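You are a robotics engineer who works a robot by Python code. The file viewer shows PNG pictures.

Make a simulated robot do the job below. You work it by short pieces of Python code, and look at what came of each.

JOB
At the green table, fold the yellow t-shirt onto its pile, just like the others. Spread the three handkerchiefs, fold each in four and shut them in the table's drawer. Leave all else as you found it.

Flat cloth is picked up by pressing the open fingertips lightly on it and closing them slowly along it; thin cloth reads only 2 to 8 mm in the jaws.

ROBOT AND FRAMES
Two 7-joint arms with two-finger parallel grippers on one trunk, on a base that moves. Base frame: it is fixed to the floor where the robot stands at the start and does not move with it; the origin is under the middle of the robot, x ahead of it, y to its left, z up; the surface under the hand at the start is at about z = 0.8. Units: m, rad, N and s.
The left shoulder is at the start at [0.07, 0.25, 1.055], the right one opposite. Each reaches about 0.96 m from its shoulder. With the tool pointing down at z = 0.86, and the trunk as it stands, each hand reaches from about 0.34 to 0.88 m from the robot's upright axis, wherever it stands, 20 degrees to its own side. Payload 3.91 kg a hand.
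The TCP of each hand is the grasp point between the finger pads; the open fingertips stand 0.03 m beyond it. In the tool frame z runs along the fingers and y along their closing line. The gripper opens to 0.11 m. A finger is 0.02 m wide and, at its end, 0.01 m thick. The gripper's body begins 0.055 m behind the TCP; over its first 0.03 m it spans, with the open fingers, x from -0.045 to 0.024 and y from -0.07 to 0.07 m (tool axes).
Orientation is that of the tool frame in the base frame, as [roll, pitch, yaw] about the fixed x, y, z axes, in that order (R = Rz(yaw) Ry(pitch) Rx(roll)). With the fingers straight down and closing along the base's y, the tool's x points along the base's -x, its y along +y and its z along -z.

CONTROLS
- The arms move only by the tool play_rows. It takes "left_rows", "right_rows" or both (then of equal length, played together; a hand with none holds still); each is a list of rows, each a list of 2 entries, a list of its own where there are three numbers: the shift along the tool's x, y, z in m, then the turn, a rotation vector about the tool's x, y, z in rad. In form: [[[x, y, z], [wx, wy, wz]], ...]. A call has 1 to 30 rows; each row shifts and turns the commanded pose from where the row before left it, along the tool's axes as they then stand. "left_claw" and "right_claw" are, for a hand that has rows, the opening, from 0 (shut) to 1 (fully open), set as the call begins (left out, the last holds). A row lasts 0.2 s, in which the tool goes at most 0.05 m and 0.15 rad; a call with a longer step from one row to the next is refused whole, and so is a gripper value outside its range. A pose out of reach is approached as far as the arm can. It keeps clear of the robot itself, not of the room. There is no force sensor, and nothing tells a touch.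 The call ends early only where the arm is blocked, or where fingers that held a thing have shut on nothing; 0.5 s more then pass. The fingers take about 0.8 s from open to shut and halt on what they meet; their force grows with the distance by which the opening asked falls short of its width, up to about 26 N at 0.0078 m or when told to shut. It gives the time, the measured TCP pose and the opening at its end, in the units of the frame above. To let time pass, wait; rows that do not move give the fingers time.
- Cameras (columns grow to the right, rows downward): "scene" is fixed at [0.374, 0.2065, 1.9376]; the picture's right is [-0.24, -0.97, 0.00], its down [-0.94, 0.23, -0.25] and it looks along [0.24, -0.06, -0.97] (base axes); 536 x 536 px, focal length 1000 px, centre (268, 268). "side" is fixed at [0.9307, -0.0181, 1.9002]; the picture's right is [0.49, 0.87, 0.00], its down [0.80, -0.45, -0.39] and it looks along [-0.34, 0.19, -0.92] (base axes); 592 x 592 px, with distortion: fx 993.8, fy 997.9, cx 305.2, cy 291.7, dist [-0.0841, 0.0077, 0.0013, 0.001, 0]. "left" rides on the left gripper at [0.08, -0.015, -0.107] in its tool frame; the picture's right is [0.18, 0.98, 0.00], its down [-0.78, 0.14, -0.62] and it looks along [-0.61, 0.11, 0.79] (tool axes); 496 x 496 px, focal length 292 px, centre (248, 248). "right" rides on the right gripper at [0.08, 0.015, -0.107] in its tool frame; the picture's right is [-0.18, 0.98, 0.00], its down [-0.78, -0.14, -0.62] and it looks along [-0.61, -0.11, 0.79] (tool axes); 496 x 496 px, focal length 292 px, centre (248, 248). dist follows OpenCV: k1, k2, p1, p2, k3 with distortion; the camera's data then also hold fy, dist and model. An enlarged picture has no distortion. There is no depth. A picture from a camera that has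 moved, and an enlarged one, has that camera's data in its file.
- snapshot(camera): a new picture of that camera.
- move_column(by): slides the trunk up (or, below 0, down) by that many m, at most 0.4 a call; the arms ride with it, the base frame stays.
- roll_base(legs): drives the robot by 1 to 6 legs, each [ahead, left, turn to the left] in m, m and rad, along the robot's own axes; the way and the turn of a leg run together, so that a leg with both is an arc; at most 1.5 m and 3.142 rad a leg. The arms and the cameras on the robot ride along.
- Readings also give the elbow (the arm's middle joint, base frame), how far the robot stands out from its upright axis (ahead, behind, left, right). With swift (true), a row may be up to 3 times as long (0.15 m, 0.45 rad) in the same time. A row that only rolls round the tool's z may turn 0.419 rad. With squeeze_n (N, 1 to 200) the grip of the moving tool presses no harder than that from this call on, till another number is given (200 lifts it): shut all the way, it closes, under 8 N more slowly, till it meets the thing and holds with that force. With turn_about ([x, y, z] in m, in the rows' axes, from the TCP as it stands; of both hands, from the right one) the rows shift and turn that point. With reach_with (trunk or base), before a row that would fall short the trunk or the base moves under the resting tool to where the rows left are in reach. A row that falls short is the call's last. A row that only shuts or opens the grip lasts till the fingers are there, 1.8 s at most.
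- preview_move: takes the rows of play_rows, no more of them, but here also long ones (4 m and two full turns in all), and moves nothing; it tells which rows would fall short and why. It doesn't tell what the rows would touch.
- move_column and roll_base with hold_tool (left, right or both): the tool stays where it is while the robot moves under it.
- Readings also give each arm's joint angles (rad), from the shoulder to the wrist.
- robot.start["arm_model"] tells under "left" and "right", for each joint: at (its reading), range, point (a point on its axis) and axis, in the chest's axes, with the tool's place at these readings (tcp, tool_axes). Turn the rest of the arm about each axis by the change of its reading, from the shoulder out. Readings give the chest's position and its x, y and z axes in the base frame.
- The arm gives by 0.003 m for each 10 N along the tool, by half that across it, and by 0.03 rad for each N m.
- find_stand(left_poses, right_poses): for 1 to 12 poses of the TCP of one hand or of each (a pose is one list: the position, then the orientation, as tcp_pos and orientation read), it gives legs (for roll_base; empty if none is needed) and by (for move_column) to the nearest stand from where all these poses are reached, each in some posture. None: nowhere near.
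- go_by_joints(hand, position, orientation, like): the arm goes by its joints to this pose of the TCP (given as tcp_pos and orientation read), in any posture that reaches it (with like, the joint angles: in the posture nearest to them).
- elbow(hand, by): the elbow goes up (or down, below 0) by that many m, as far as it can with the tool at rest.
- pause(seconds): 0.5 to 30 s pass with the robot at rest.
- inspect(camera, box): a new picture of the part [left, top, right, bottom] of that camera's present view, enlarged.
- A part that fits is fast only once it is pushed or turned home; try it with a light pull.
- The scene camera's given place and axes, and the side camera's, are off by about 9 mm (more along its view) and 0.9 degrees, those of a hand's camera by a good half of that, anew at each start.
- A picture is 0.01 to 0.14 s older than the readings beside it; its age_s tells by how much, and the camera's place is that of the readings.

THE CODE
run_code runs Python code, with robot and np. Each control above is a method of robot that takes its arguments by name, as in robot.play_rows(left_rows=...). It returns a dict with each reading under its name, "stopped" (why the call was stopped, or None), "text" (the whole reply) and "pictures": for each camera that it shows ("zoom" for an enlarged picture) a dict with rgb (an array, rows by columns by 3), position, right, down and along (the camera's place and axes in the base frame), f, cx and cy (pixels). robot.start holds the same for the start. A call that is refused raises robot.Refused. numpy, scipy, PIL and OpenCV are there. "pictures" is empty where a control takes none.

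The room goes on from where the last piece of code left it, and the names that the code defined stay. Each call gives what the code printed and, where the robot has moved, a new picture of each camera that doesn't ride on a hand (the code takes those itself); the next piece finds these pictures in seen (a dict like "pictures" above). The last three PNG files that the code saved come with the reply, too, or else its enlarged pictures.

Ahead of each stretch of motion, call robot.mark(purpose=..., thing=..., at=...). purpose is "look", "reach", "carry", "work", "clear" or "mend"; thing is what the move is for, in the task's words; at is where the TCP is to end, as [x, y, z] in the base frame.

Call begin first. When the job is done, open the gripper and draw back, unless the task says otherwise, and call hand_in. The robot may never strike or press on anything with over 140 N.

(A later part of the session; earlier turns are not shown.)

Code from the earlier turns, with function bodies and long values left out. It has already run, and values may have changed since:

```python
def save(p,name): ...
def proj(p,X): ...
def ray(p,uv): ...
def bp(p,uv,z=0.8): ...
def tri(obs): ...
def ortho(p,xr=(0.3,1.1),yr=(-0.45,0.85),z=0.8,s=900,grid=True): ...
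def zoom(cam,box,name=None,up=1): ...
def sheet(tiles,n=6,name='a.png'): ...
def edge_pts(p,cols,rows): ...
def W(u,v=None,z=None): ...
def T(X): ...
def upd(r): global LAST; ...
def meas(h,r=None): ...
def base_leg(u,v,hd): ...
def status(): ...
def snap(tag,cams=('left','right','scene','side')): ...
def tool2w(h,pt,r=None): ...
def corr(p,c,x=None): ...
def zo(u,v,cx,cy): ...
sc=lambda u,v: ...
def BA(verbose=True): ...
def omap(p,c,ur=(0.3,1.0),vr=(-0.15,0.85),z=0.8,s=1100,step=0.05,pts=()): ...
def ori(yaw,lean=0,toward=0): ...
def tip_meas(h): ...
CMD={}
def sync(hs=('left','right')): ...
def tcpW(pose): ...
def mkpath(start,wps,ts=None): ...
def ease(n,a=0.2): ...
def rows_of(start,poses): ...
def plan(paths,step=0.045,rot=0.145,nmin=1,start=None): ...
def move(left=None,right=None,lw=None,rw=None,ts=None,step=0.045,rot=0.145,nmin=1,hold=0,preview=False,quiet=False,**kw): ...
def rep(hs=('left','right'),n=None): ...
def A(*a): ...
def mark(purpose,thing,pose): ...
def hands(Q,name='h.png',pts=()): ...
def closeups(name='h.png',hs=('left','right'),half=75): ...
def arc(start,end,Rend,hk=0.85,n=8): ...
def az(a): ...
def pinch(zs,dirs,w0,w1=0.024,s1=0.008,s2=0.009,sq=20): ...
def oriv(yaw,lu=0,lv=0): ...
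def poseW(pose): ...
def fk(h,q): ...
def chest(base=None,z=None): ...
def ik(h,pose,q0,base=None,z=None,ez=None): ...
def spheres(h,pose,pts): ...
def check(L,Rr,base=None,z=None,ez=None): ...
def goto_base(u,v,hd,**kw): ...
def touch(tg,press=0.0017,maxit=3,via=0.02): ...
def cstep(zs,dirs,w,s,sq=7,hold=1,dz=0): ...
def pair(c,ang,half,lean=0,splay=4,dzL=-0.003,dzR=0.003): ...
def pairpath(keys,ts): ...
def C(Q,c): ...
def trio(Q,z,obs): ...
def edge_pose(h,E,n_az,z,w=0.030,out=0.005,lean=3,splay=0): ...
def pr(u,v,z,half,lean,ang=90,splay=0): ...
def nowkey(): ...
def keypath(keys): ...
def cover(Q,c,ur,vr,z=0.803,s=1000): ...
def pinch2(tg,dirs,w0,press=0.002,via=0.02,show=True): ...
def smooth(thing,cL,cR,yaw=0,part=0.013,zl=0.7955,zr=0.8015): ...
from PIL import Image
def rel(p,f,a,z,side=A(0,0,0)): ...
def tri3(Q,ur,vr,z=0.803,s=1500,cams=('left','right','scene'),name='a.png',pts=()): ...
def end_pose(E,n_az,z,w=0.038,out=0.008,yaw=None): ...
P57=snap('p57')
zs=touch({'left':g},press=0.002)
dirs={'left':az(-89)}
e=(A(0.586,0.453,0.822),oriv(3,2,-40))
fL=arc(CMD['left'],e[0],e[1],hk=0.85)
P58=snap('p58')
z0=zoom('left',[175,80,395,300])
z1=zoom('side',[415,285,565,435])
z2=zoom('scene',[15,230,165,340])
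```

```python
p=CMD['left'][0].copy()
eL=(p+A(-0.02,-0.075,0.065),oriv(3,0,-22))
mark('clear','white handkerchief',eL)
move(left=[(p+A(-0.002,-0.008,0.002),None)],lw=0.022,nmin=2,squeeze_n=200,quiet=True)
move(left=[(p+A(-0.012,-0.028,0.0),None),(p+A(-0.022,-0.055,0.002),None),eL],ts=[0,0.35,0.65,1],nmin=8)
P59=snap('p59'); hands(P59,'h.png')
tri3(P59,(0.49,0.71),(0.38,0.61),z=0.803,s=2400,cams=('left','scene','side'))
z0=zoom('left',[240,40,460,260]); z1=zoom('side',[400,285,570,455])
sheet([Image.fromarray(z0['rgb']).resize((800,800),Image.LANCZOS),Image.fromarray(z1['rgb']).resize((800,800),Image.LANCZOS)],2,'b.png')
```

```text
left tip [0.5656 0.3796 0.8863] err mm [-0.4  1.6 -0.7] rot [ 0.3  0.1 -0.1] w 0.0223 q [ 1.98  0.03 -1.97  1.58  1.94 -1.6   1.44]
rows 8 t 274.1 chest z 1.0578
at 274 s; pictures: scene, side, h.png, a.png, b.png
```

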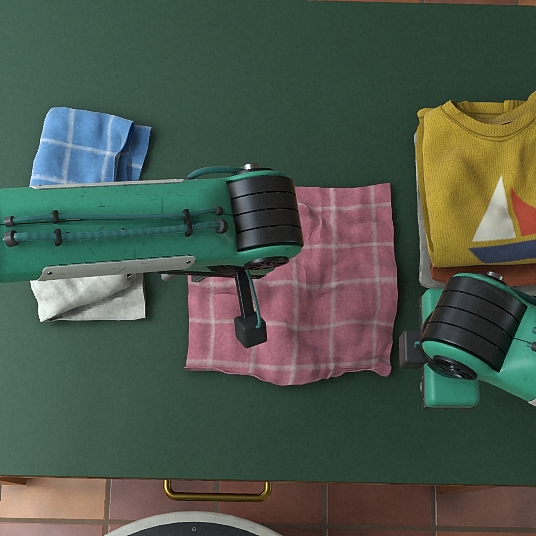

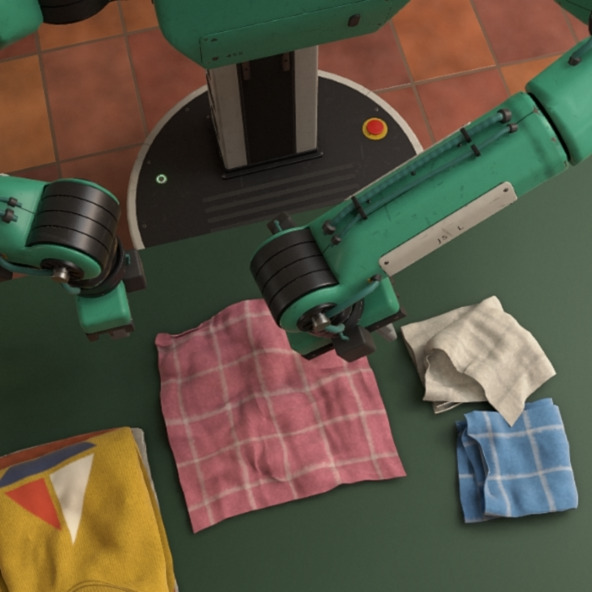

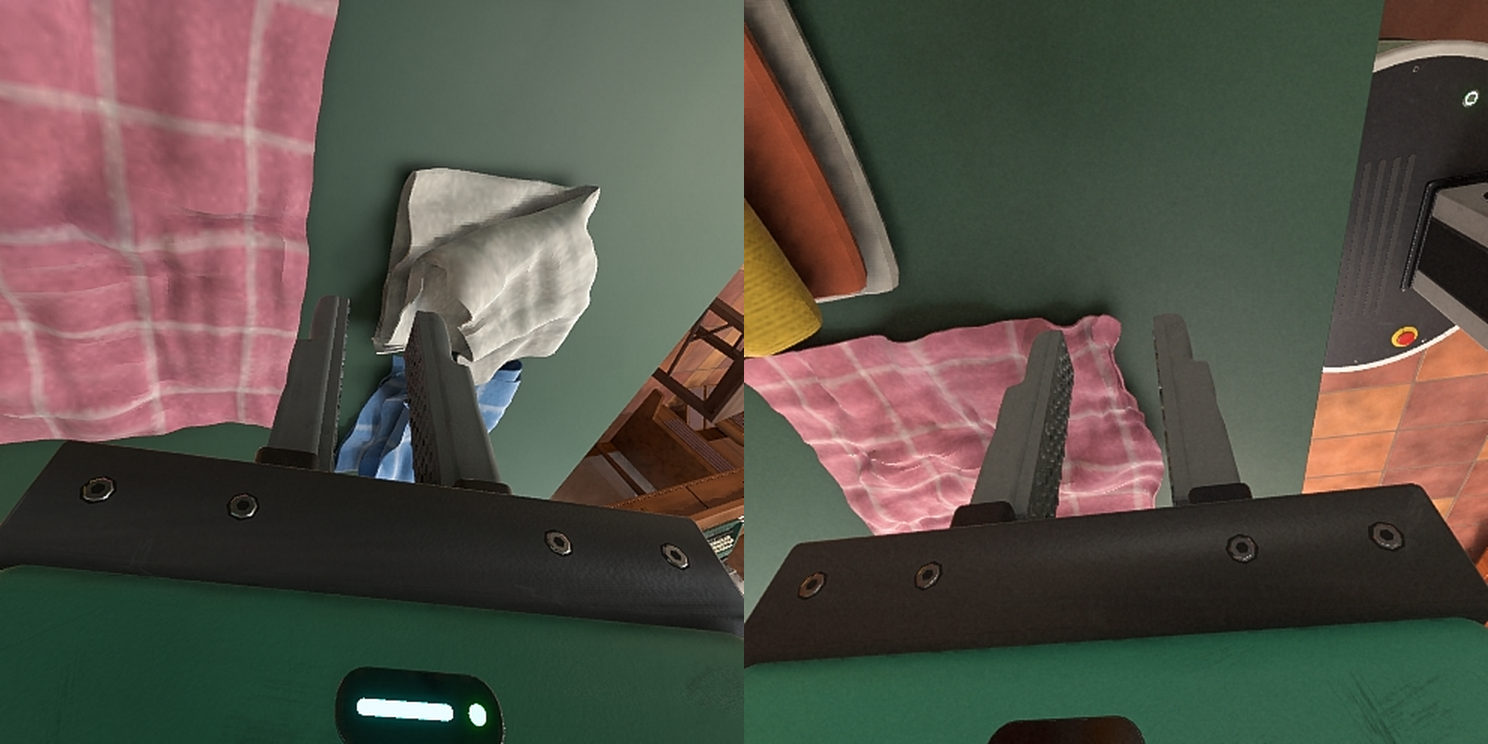

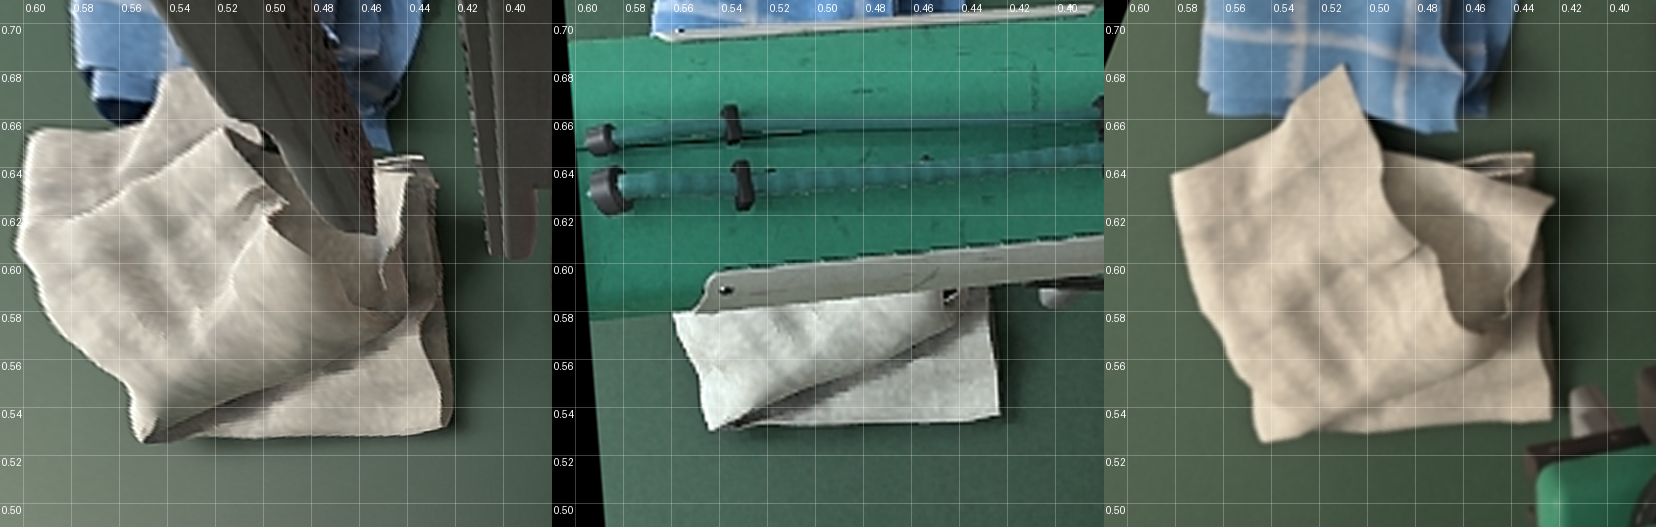

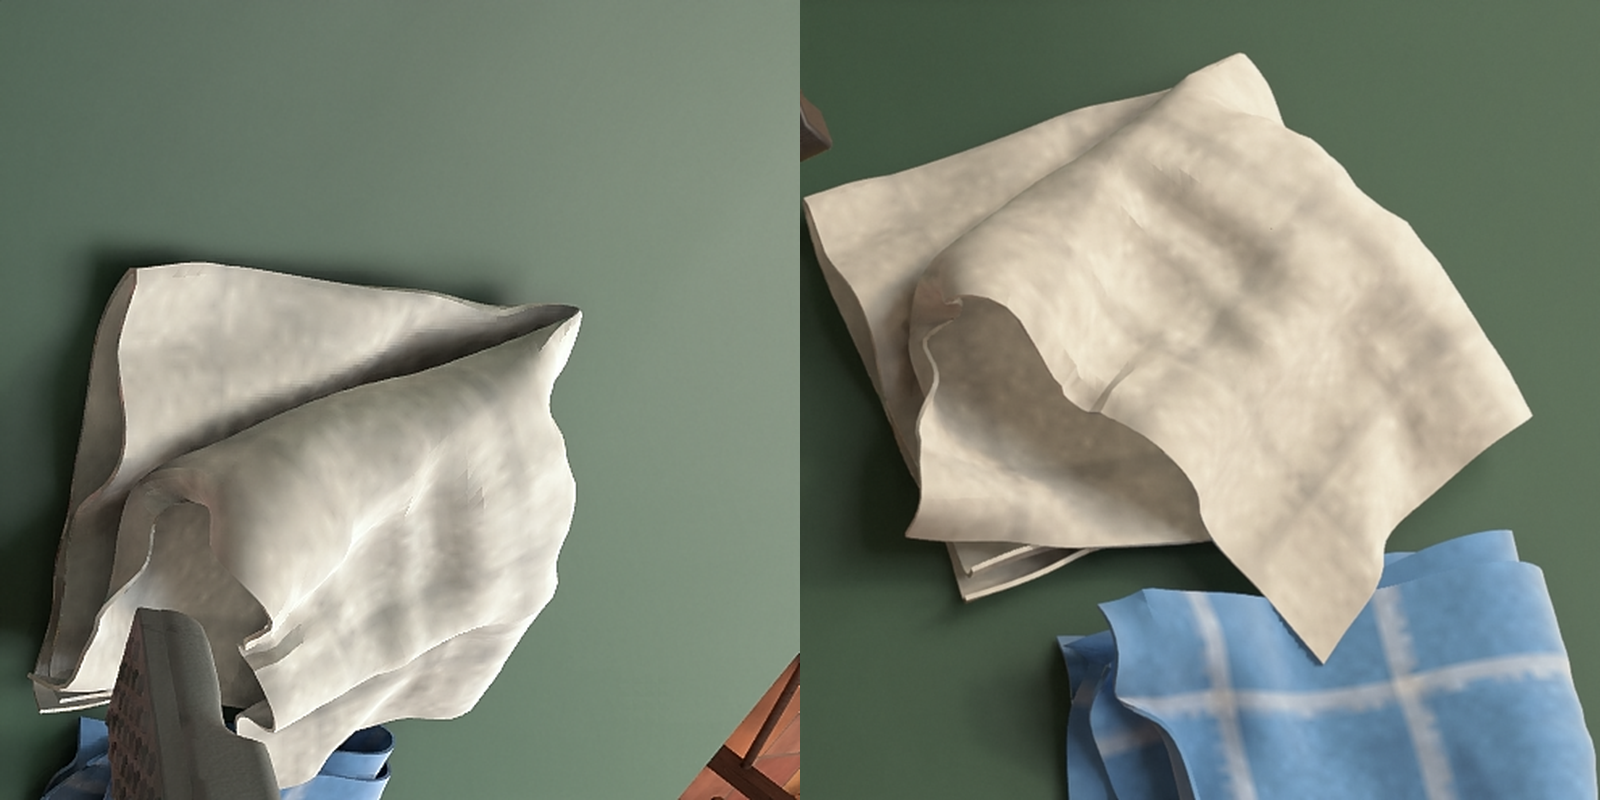

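```python
def zp(box,xy,n=800): return np.array([box[0]+xy[0]*(box[2]-box[0])/n, box[1]+xy[1]*(box[3]-box[1])/n])
def ztri(items):
    obs=[]
    for z,cam,xy,n in items:
        k=z['rgb'].shape[0]/n; obs.append((corr(z,cam),np.array(xy,float)*k))
    X,e=tri(obs); return T(X).round(4),np.round(e,4)
print({k:(v if k!='rgb' else v.shape) for k,v in z1.items()})
for nm,a,b in [('kink',(245,650),(297,408)),('bump',(272,730),(372,465)),('bump2',(240,720),(398,500)),('U top',(205,505),(200,305)),('U',(160,505),(158,300)),('inner corner',(68,683),(107,538)),('near-left',(580,312),(440,53)),('far-left',(465,715),(732,415)),('base near-right',(133,268),(4,198))]:
    print(nm,ztri([(z0,'left',a,800),(z1,'side',b,800)]))
```

```text
{'position': array([ 0.9307, -0.0181,  1.9002]), 'right': array([0.4903, 0.8715, 0.    ]), 'down': array([ 0.8026, -0.4516, -0.3897]), 'along': array([-0.3397,  0.1911, -0.9209]), 'f': 3424.9, 'cx': -326.9, 'cy': 25.6, 'age_s': 0.067, 'rgb': (592, 592, 3)}
kink (array([0.6123, 0.474 , 0.8228]), array([0.0008, 0.0008]))
bump (array([0.6325, 0.4855, 0.8311]), array([0.0014, 0.0014]))
bump2 (array([0.6403, 0.4905, 0.8163]), array([0.001, 0.001]))
U top (array([0.5787, 0.4597, 0.8095]), array([0.0022, 0.0022]))
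U (array([0.5769, 0.4473, 0.8129]), array([0.0043, 0.0043]))
inner corner (array([0.6276, 0.4257, 0.815 ]), array([0.006, 0.006]))
near-left (array([0.5263, 0.543 , 0.8086]), array([0.0017, 0.0017]))
far-left (array([0.6415, 0.576 , 0.8183]), array([0.0013, 0.0013]))
base near-right (array([0.5334, 0.4256, 0.7999]), array([0.0013, 0.0013]))
at 274 s; pictures: none, as the robot has not moved
```

```python
nn=az(-62); E=A(0.628,0.484,0.828)
Rm=ori(28,50,-62)
gM=(E-nn*0.017,Rm)
pre=(E+nn*0.012+A(0,0,0.001),Rm)
check([pre,gM,(A(0.578,0.449,0.822),ori(0,45,-90))],[CMD['right']]*3)
mark('mend','white handkerchief',gM)
move(left=[(E+nn*0.04+A(0,0,0.02),ori(24,46,-66)),pre],lw=0.024,ts=[0,0.65,1],nmin=5,squeeze_n=200)
P60=snap('p60'); 
z0=zoom('left',[150,120,370,340]); z1=zoom('side',[400,285,570,455]); z2=zoom('scene',[15,190,165,340])
sheet([Image.fromarray(z['rgb']).resize((640,640),Image.LANCZOS) for z in (z0,z1,z2)],3,'b.png')
```

```text
[0.634 0.473 0.829] clr 0.204 16 14 err 0.000 0.000 [ 1.8 -0.1 -2.3  1.   2.  -2.   1.4] [ 2.   1.1 -1.9  2.3  1.7 -1.5 -0.5]
[0.62  0.499 0.828] clr 0.219 11 14 err 0.000 0.000 [ 1.8 -0.  -2.2  1.2  2.  -2.   1.5] [ 2.   1.1 -1.9  2.3  1.7 -1.5 -0.5]
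[0.578 0.449 0.822] clr 0.108 11 14 err 0.000 0.000 [ 1.8 -0.  -2.   1.5  1.7 -1.9  1.4] [ 2.   1.1 -1.9  2.3  1.7 -1.5 -0.5]
left tip [0.6331 0.4754 0.8279] err mm [-0.6  2.  -1.1] rot [ 0.3  0.  -0. ] w 0.0223 q [ 1.77 -0.09 -2.23  1.06  2.01 -1.98  1.44]
rows 7 t 276.0 chest z 1.0578
at 276 s; pictures: scene, side, b.png
```

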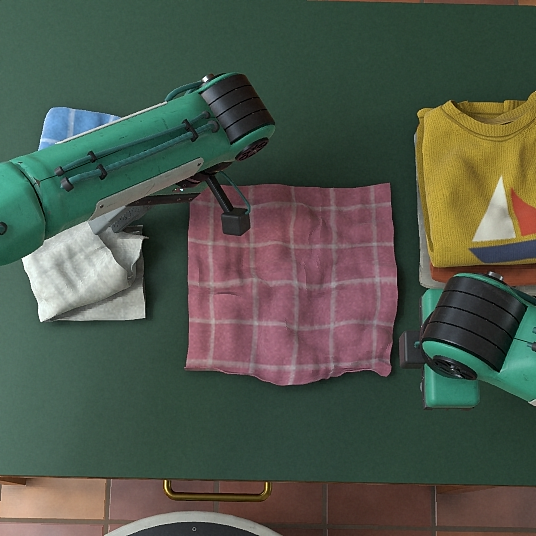

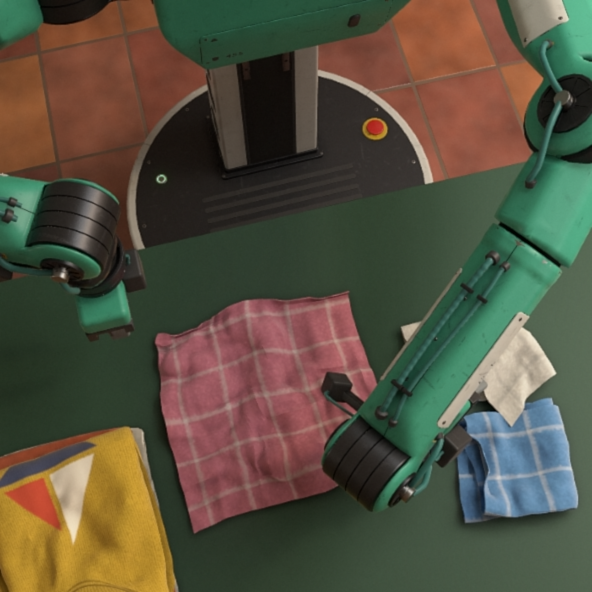

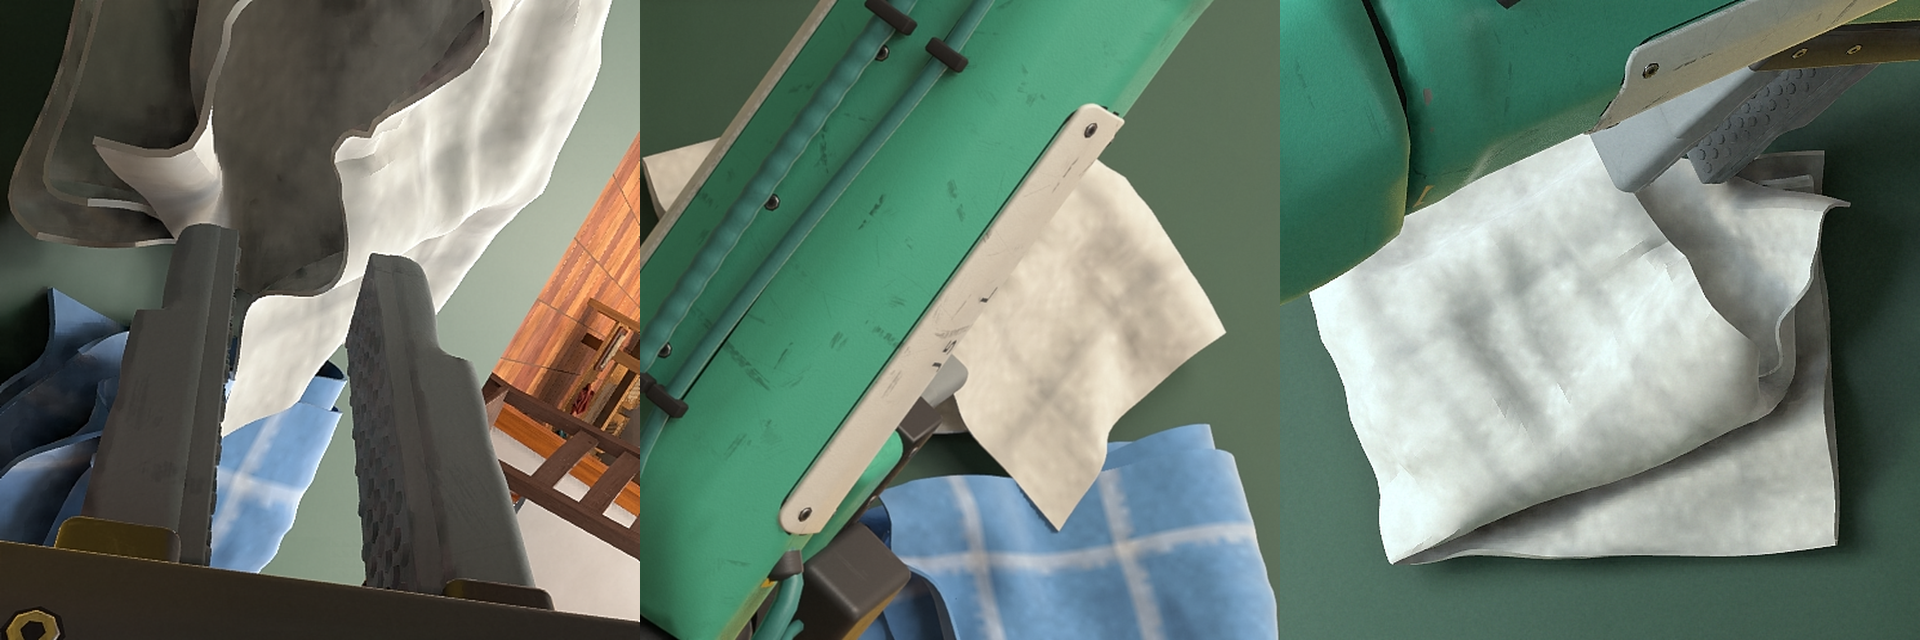

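```python
bA=[240,40,460,260]; bB=[150,120,370,340]
for nm,a,b in [('kink',(245,650),(338,145)),('notch',(268,630),(372,128)),('bump',(272,730),(338,288)),('valley',(240,720),(245,298)),('Utop',(208,505),(490,20)),('inner corner',(68,683),(95,140)),('far-left',(465,715),(545,193))]:
    X,e=tri([(C(P59,'left'),zp(bA,a)),(C(P60,'left'),zp(bB,b,640))]); print(nm,T(X).round(4),np.round(e,4))
X,e=tri([(C(P60,'scene'),zp([15,190,165,340],(388,243),640)),(C(P60,'left'),zp(bB,(338,145),640))]); print('kink sc',T(X).round(4),np.round(e,4))
X,e=tri([(C(P60,'scene'),zp([15,190,165,340],(570,204),640)),(C(P60,'left'),zp(bB,(95,140),640))]); print('inner corner sc',T(X).round(4),np.round(e,4))
p,R_=tip_meas('left'); print(p.round(4)); 
for s in(1,-1): print((p+R_.apply([0,s*0.011,0])).round(4))
```

```text
kink [0.6077 0.4694 0.8271] [0.0012 0.0012]
notch [0.6019 0.4737 0.8284] [0.0004 0.0004]
bump [0.6305 0.4854 0.832 ] [0.0007 0.0007]
valley [0.6439 0.4935 0.8104] [0.0013 0.0013]
Utop [0.5761 0.4469 0.8398] [0.0125 0.0125]
inner corner [0.6241 0.4294 0.8156] [0.002 0.002]
far-left [0.5994 0.5068 0.8578] [0.0073 0.0073]
kink sc [0.6109 0.4686 0.828 ] [0.004 0.004]
inner corner sc [0.6252 0.421  0.8225] [0.0029 0.0029]
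[0.6331 0.4754 0.8279]
[0.6298 0.4816 0.8364]
[0.6364 0.4692 0.8195]
at 276 s; pictures: none, as the robot has not moved
```

```python
Rm=ori(30,48,-60)
gM=(A(0.610,0.490,0.8285),Rm)
move(left=[(A(0.622,0.473,0.8285),Rm),gM],ts=[0,0.4,1],nmin=4)
z0=zoom('left',[150,120,370,340]); z2=zoom('scene',[15,190,165,340])
sheet([Image.fromarray(z['rgb']).resize((740,740),Image.LANCZOS) for z in (z0,z2)],2,'b.png')
```

```text
left tip [0.6097 0.4912 0.8272] err mm [-0.3  1.2 -1.3] rot [-0.1  0.4 -0.2] w 0.0223 q [ 1.81 -0.01 -2.22  1.22  2.05 -1.92  1.54]
rows 4 t 277.3 chest z 1.0577
at 277 s; pictures: scene, side, b.png
```

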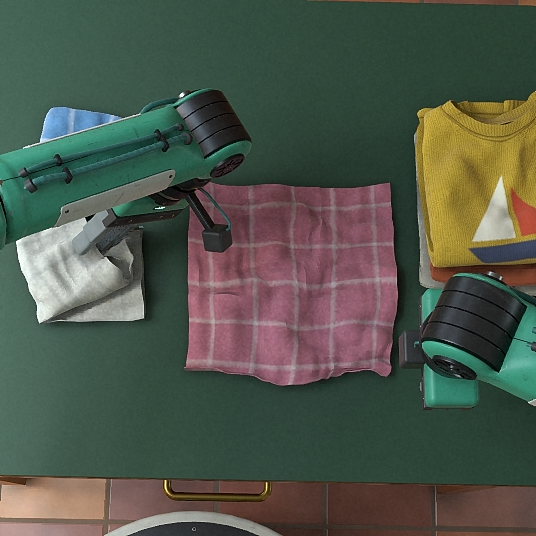

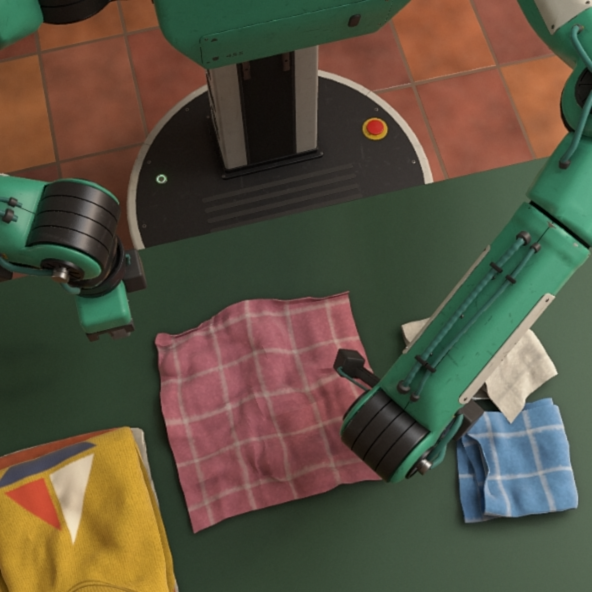

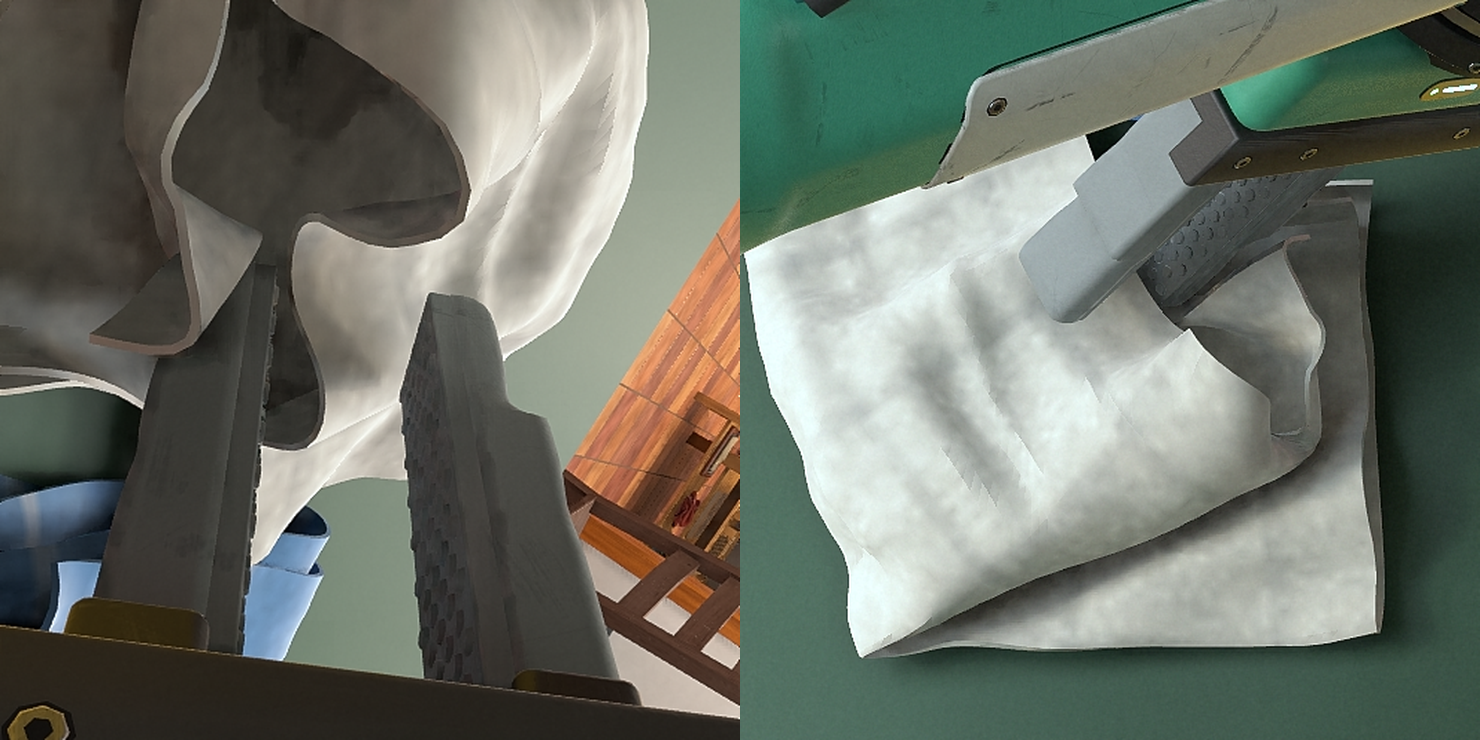

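```python
p=CMD['left'][0].copy()
move(left=[(p+az(120)*0.002+A(0,0,0.0),None)],lw=0.0,hold=4,squeeze_n=20)
z0=zoom('left',[150,120,370,340]); z2=zoom('scene',[15,190,165,340])
sheet([Image.fromarray(z['rgb']).resize((740,740),Image.LANCZOS) for z in (z0,z2)],2,'b.png')
```

```text
left tip [0.6085 0.4928 0.8278] err mm [-0.5  1.  -0.7] rot [ 0.   0.2 -0.1] w 0.0019 q [ 1.82 -0.01 -2.22  1.23  2.05 -1.92  1.54]
rows 5 t 278.4 chest z 1.0577
at 278 s; pictures: scene, side, b.png
```

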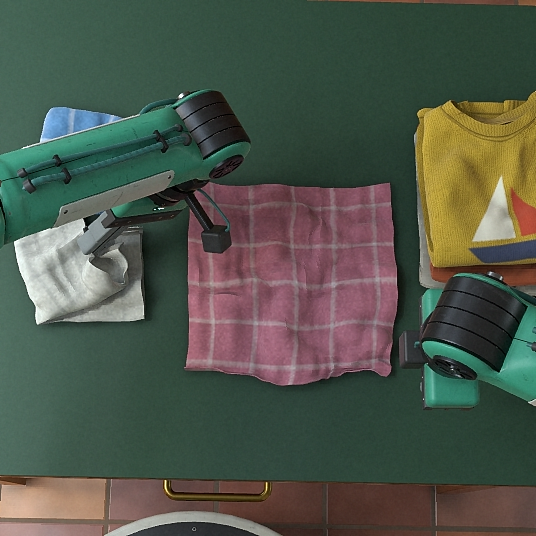

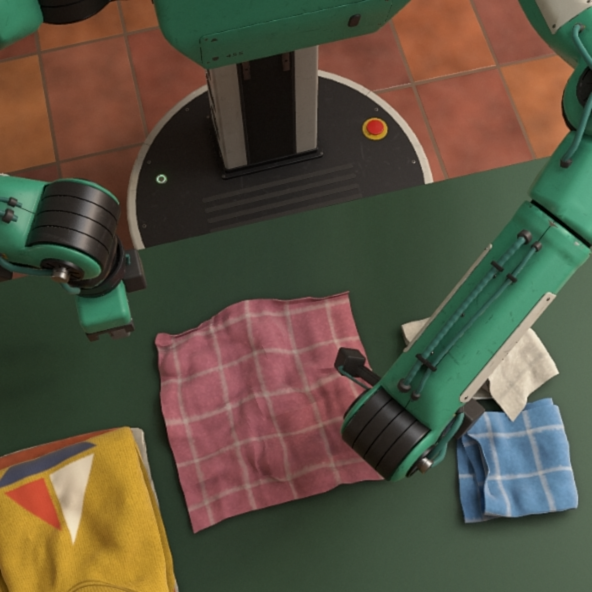

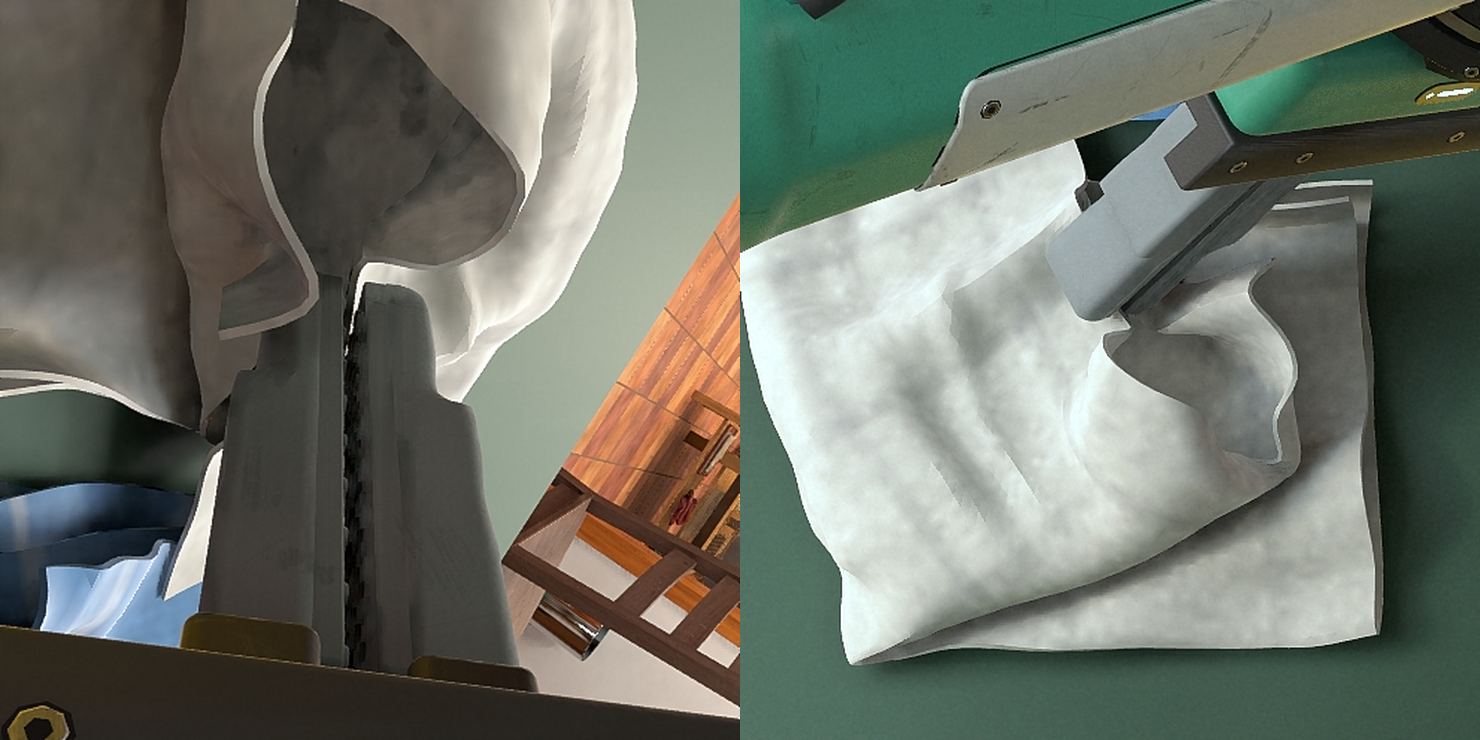

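```python
e=(A(0.582,0.455,0.838),ori(3,46,-87))
mark('mend','white handkerchief',e)
move(left=[(A(0.606,0.483,0.846),ori(24,48,-66)),e],ts=[0,0.4,1],nmin=6)
z0=zoom('left',[130,70,390,330]); z1=zoom('side',[400,285,570,455]); z2=zoom('scene',[15,190,165,340])
sheet([Image.fromarray(z['rgb']).resize((640,640),Image.LANCZOS) for z in (z0,z1,z2)],3,'b.png')
```

```text
left tip [0.5814 0.4562 0.8369] err mm [-0.6  1.2 -1.1] rot [-0.1  0.1 -0.1] w 0.0019 q [ 1.91 -0.05 -2.17  1.49  1.86 -1.81  1.39]
rows 6 t 280.0 chest z 1.0573
at 280 s; pictures: scene, side, b.png
```

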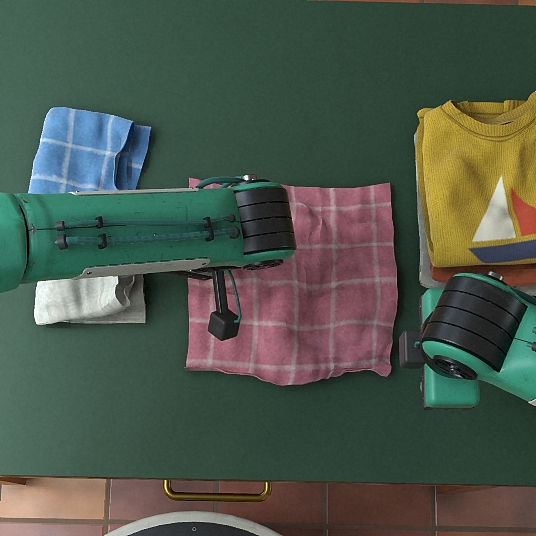

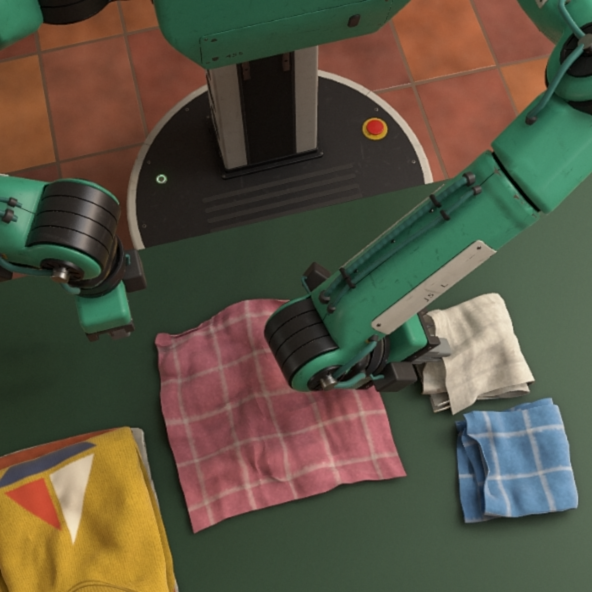

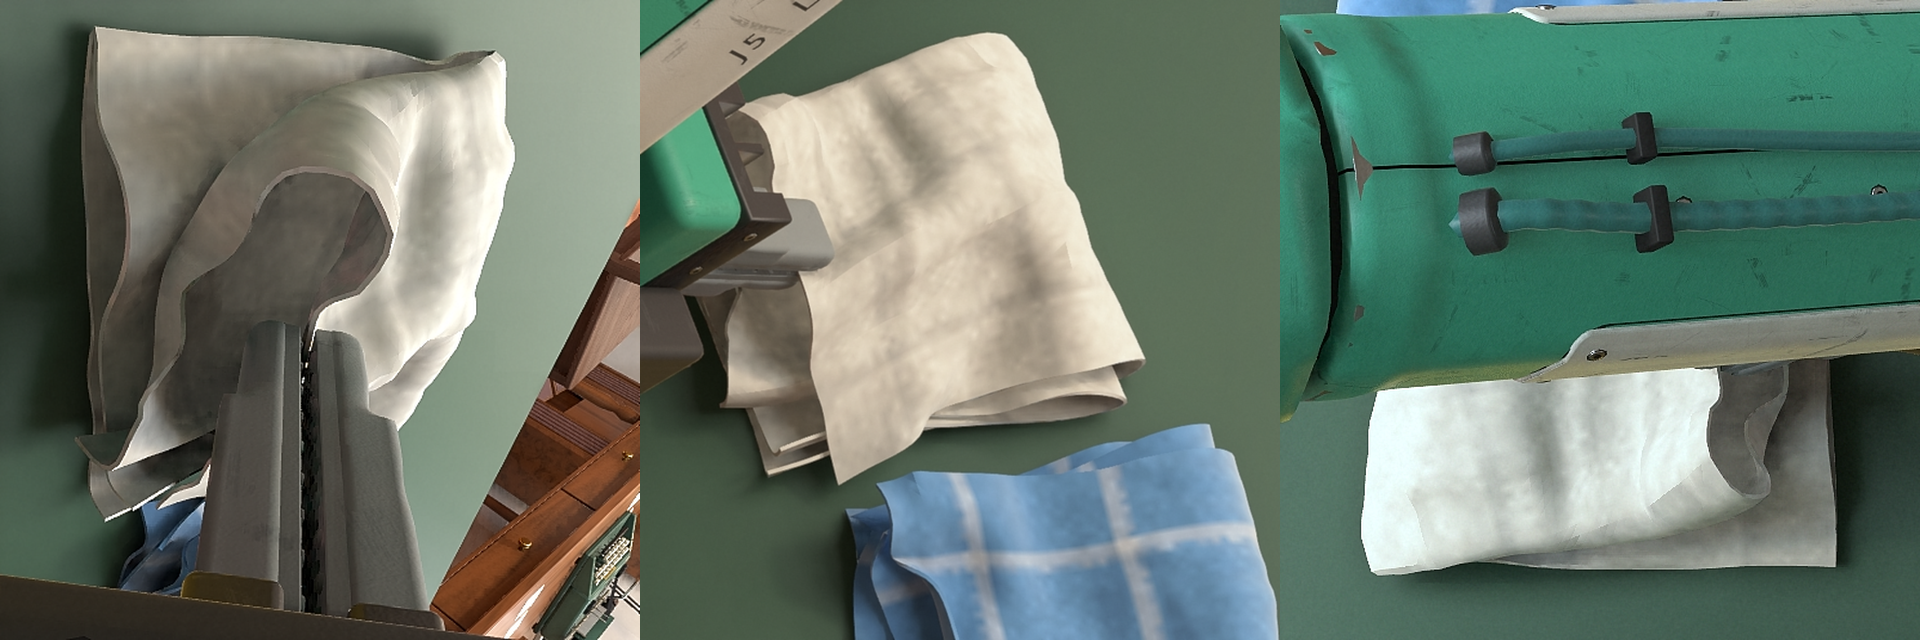

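```python
e=(A(0.574,0.443,0.822),ori(-1,45,-91))
mark('mend','white handkerchief',e)
move(left=[e],nmin=3,quiet=True)
z0=zoom('left',[130,70,390,330]); z1=zoom('side',[400,285,570,455]); z2=zoom('scene',[15,190,165,340])
sheet([Image.fromarray(z['rgb']).resize((640,640),Image.LANCZOS) for z in (z0,z1,z2)],3,'b.png'); rep(('left',))
```

```text
left tip [0.5735 0.4442 0.8214] err mm [-0.5  1.2 -0.6] rot [0.1 0.2 0.2] w 0.0019 q [ 1.89 -0.08 -2.17  1.52  1.83 -1.78  1.39]
rows None t 280.9 chest z 1.0573
at 281 s; pictures: scene, side, b.png
```

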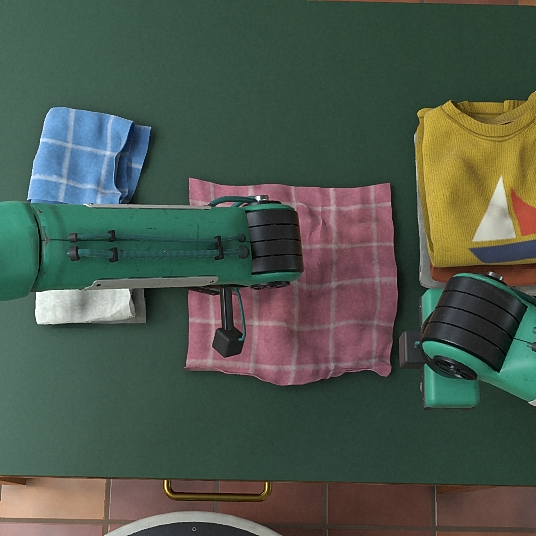

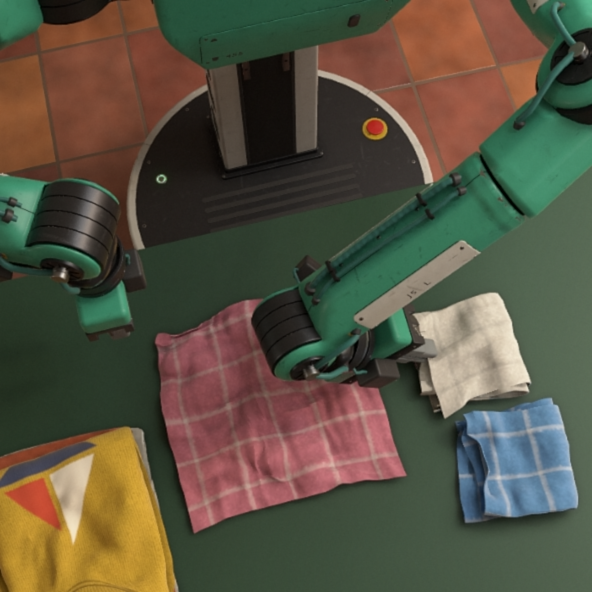

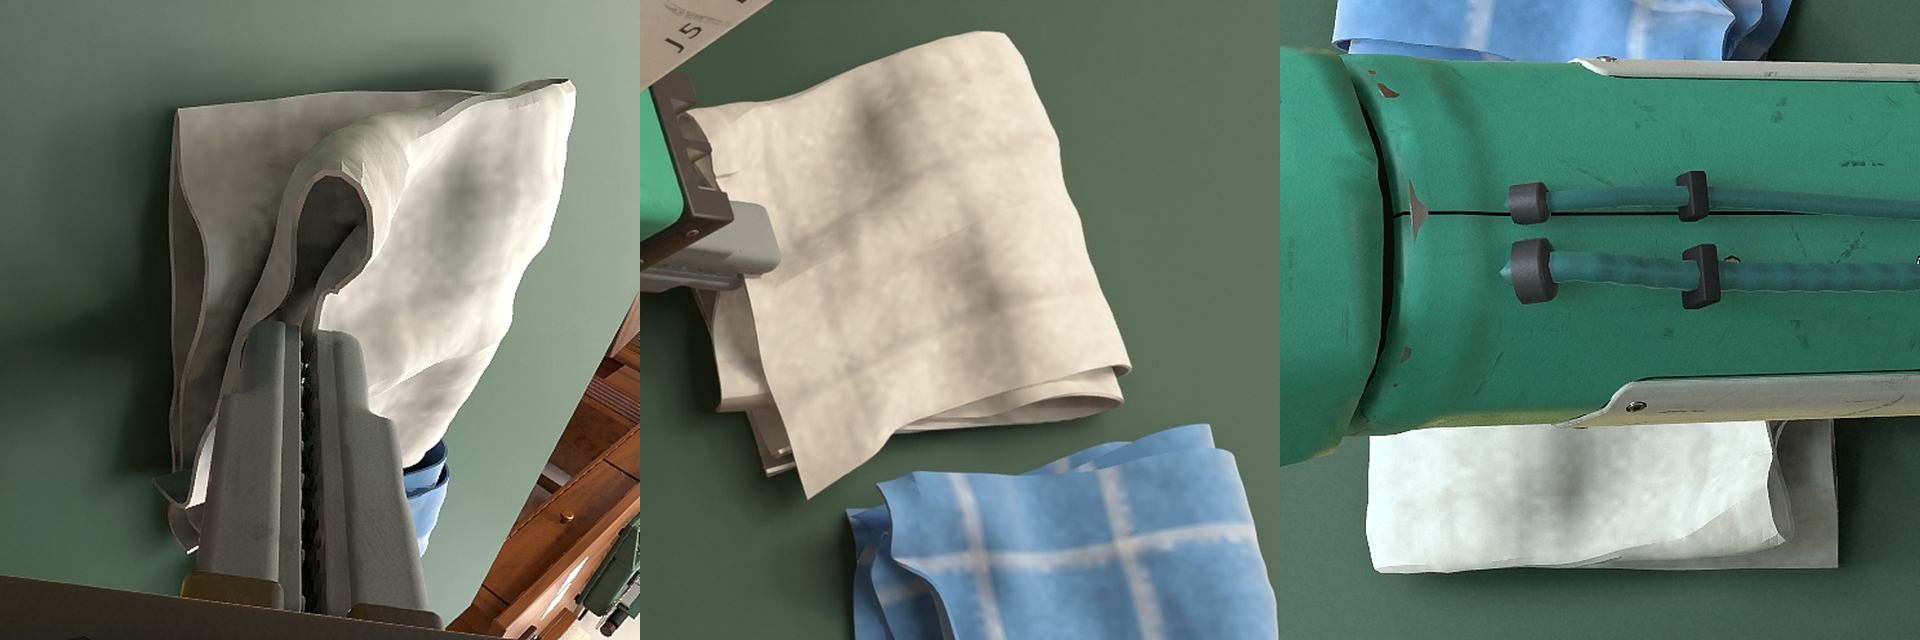

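```python
p=CMD['left'][0].copy()+A(-0.005,-0.004,0.001)
move(left=[(p,None)],quiet=True)
hL=(A(0.49,0.362,0.86),oriv(-90))
mark('clear','white handkerchief',hL)
move(left=[(p+A(0,-0.003,0.003),None)],lw=0.015,nmin=2,squeeze_n=200,quiet=True)
hR=(A(0.487,0.155,0.865),oriv(90))
check([(p+A(0,-0.034,0.008),CMD['left'][1]),(p+A(-0.03,-0.065,0.045),oriv(-25,0,-22)),hL],[CMD['right'],CMD['right'],hR])
move(left=[(p+A(0,-0.034,0.008),None),(p+A(-0.03,-0.065,0.045),oriv(-25,0,-22)),hL],right=[CMD['right'],(A(0.475,0.12,0.88),oriv(90)),hR],ts=[0,0.2,0.52,1])
P61=snap('p61'); hands(P61,'h.png')
tri3(P61,(0.49,0.71),(0.38,0.61),z=0.803,s=2400,cams=('scene','side'))
closeups('b.png',half=110)
```

```text
[0.569 0.405 0.831] clr 0.063 11 14 err 0.000 0.000 [ 1.8 -0.1 -2.   1.4  1.7 -1.9  1.4] [ 2.   1.1 -1.9  2.3  1.7 -1.5 -0.5]
[0.539 0.374 0.868] clr 0.081 11 11 err 0.000 0.000 [ 1.7  0.1 -1.7  1.6  1.7 -1.8  1.1] [ 2.   1.1 -1.9  2.3  1.7 -1.5 -0.5]
[0.49  0.362 0.86 ] clr 0.091 11 11 err 0.000 0.000 [ 1.8  0.3 -1.7  1.9  1.7 -1.4  0.1] [ 1.9  1.  -1.9  2.2  1.7 -1.4 -0.4]
left tip [0.4892 0.3639 0.8598] err mm [-0.8  1.9 -0.2] rot [0.2 0.3 0.2] w 0.0147 q [ 1.79  0.27 -1.73  1.93  1.74 -1.4   0.06]
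right tip [0.4881 0.1549 0.865 ] err mm [ 1.1 -0.1  0. ] rot [-0.1 -0.   0.2] w 0.0304 q [ 1.77  1.   -1.71  2.23  1.67 -1.53 -0.36]
rows 20 t 286.8 chest z 1.0582
at 287 s; pictures: scene, side, h.png, a.png, b.png
```

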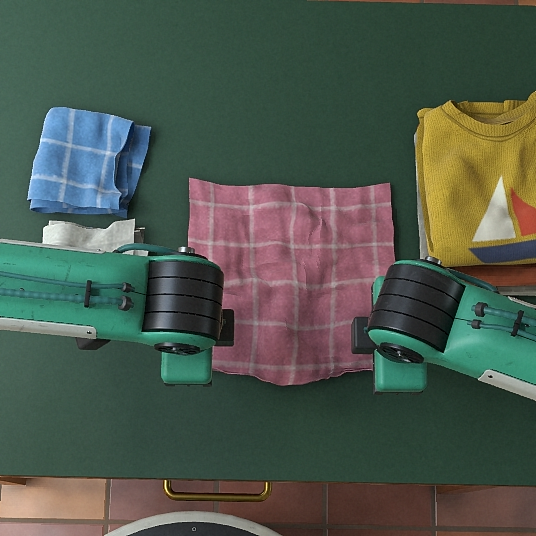

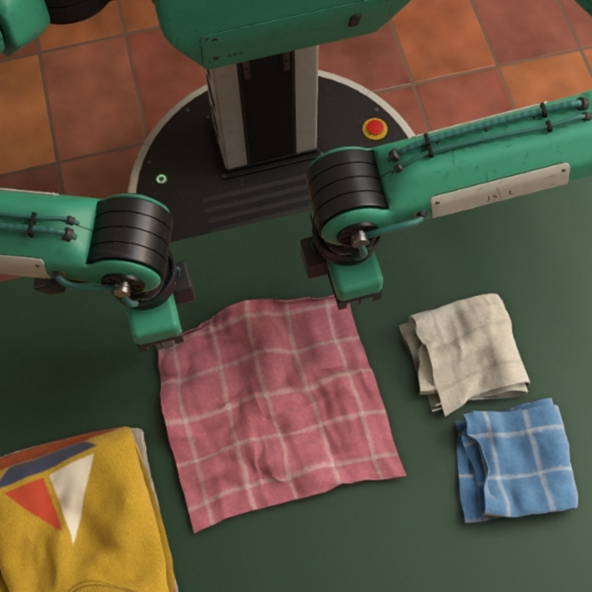

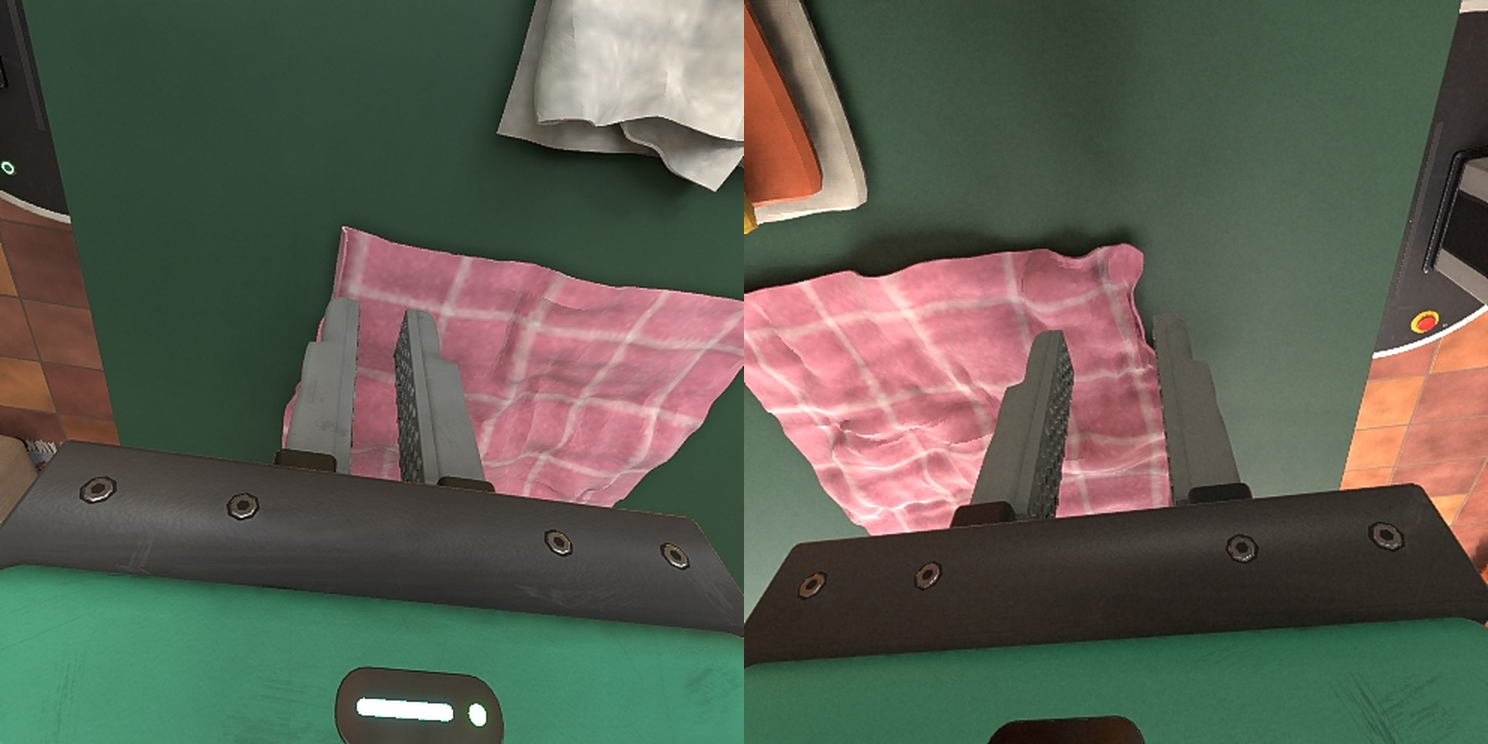

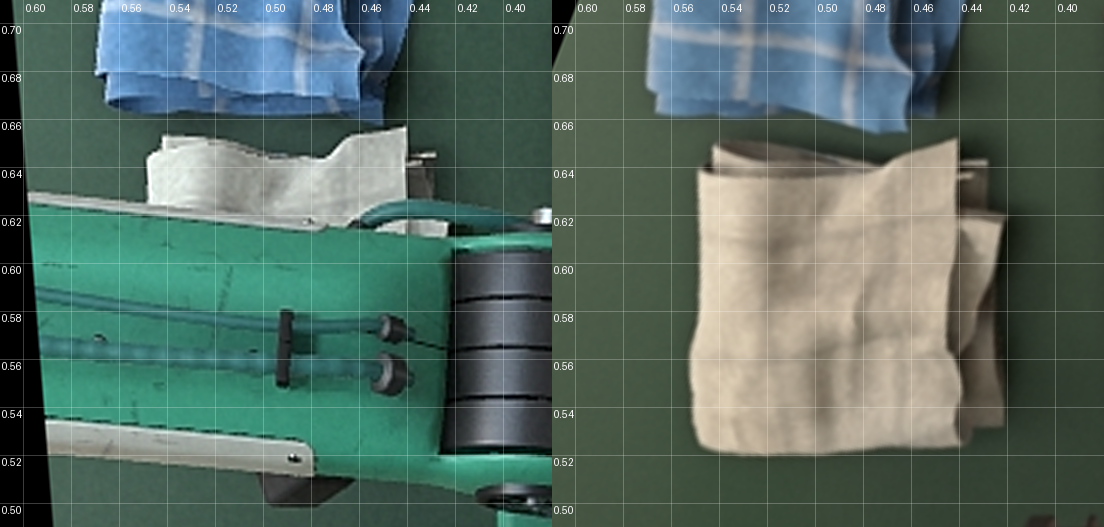

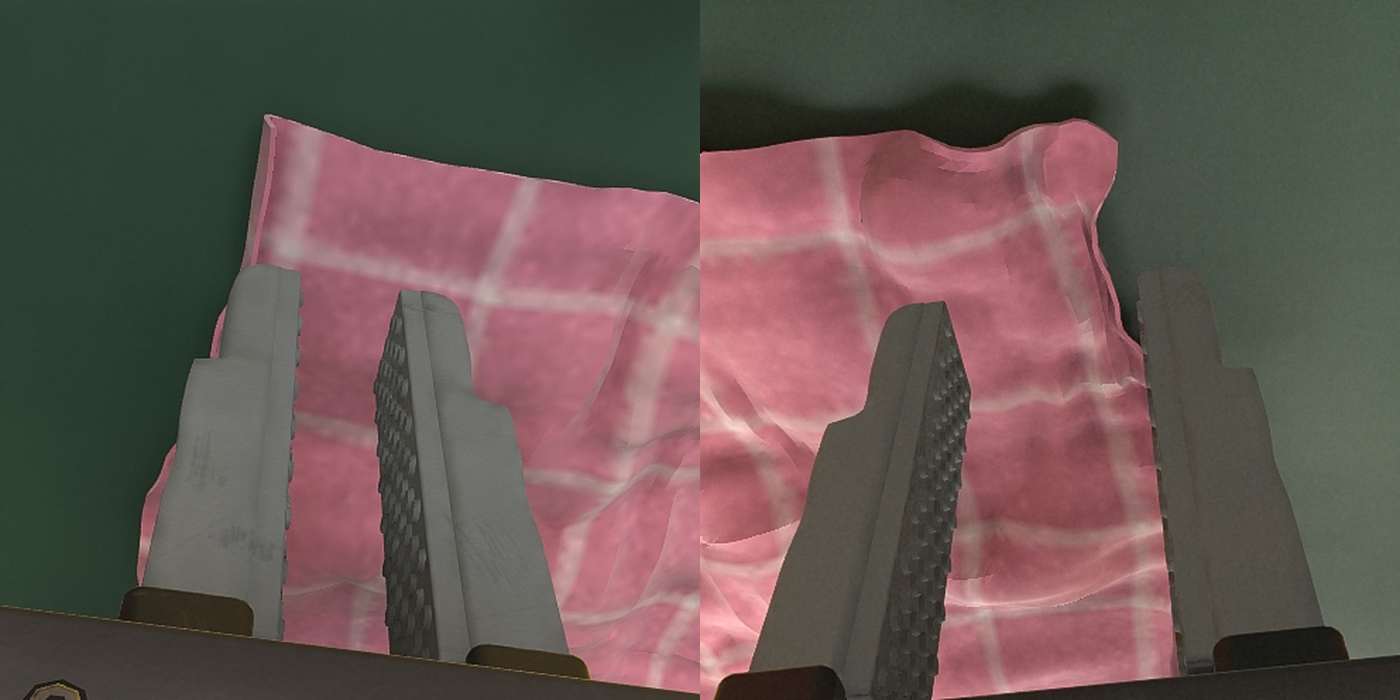

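```python
sheet([omap(P61['left'],'left',ur=(0.44,0.56),vr=(0.29,0.41),z=0.801,s=5000,step=0.01),omap(P61['right'],'right',ur=(0.44,0.56),vr=(0.11,0.23),z=0.803,s=5000,step=0.01)],2,'a.png')
tri3(P57,(0.43,0.75),(0.09,0.42),z=0.801,s=2200,cams=('scene','side'),name='b.png')
```

```text
at 287 s; pictures: a.png, b.png
```

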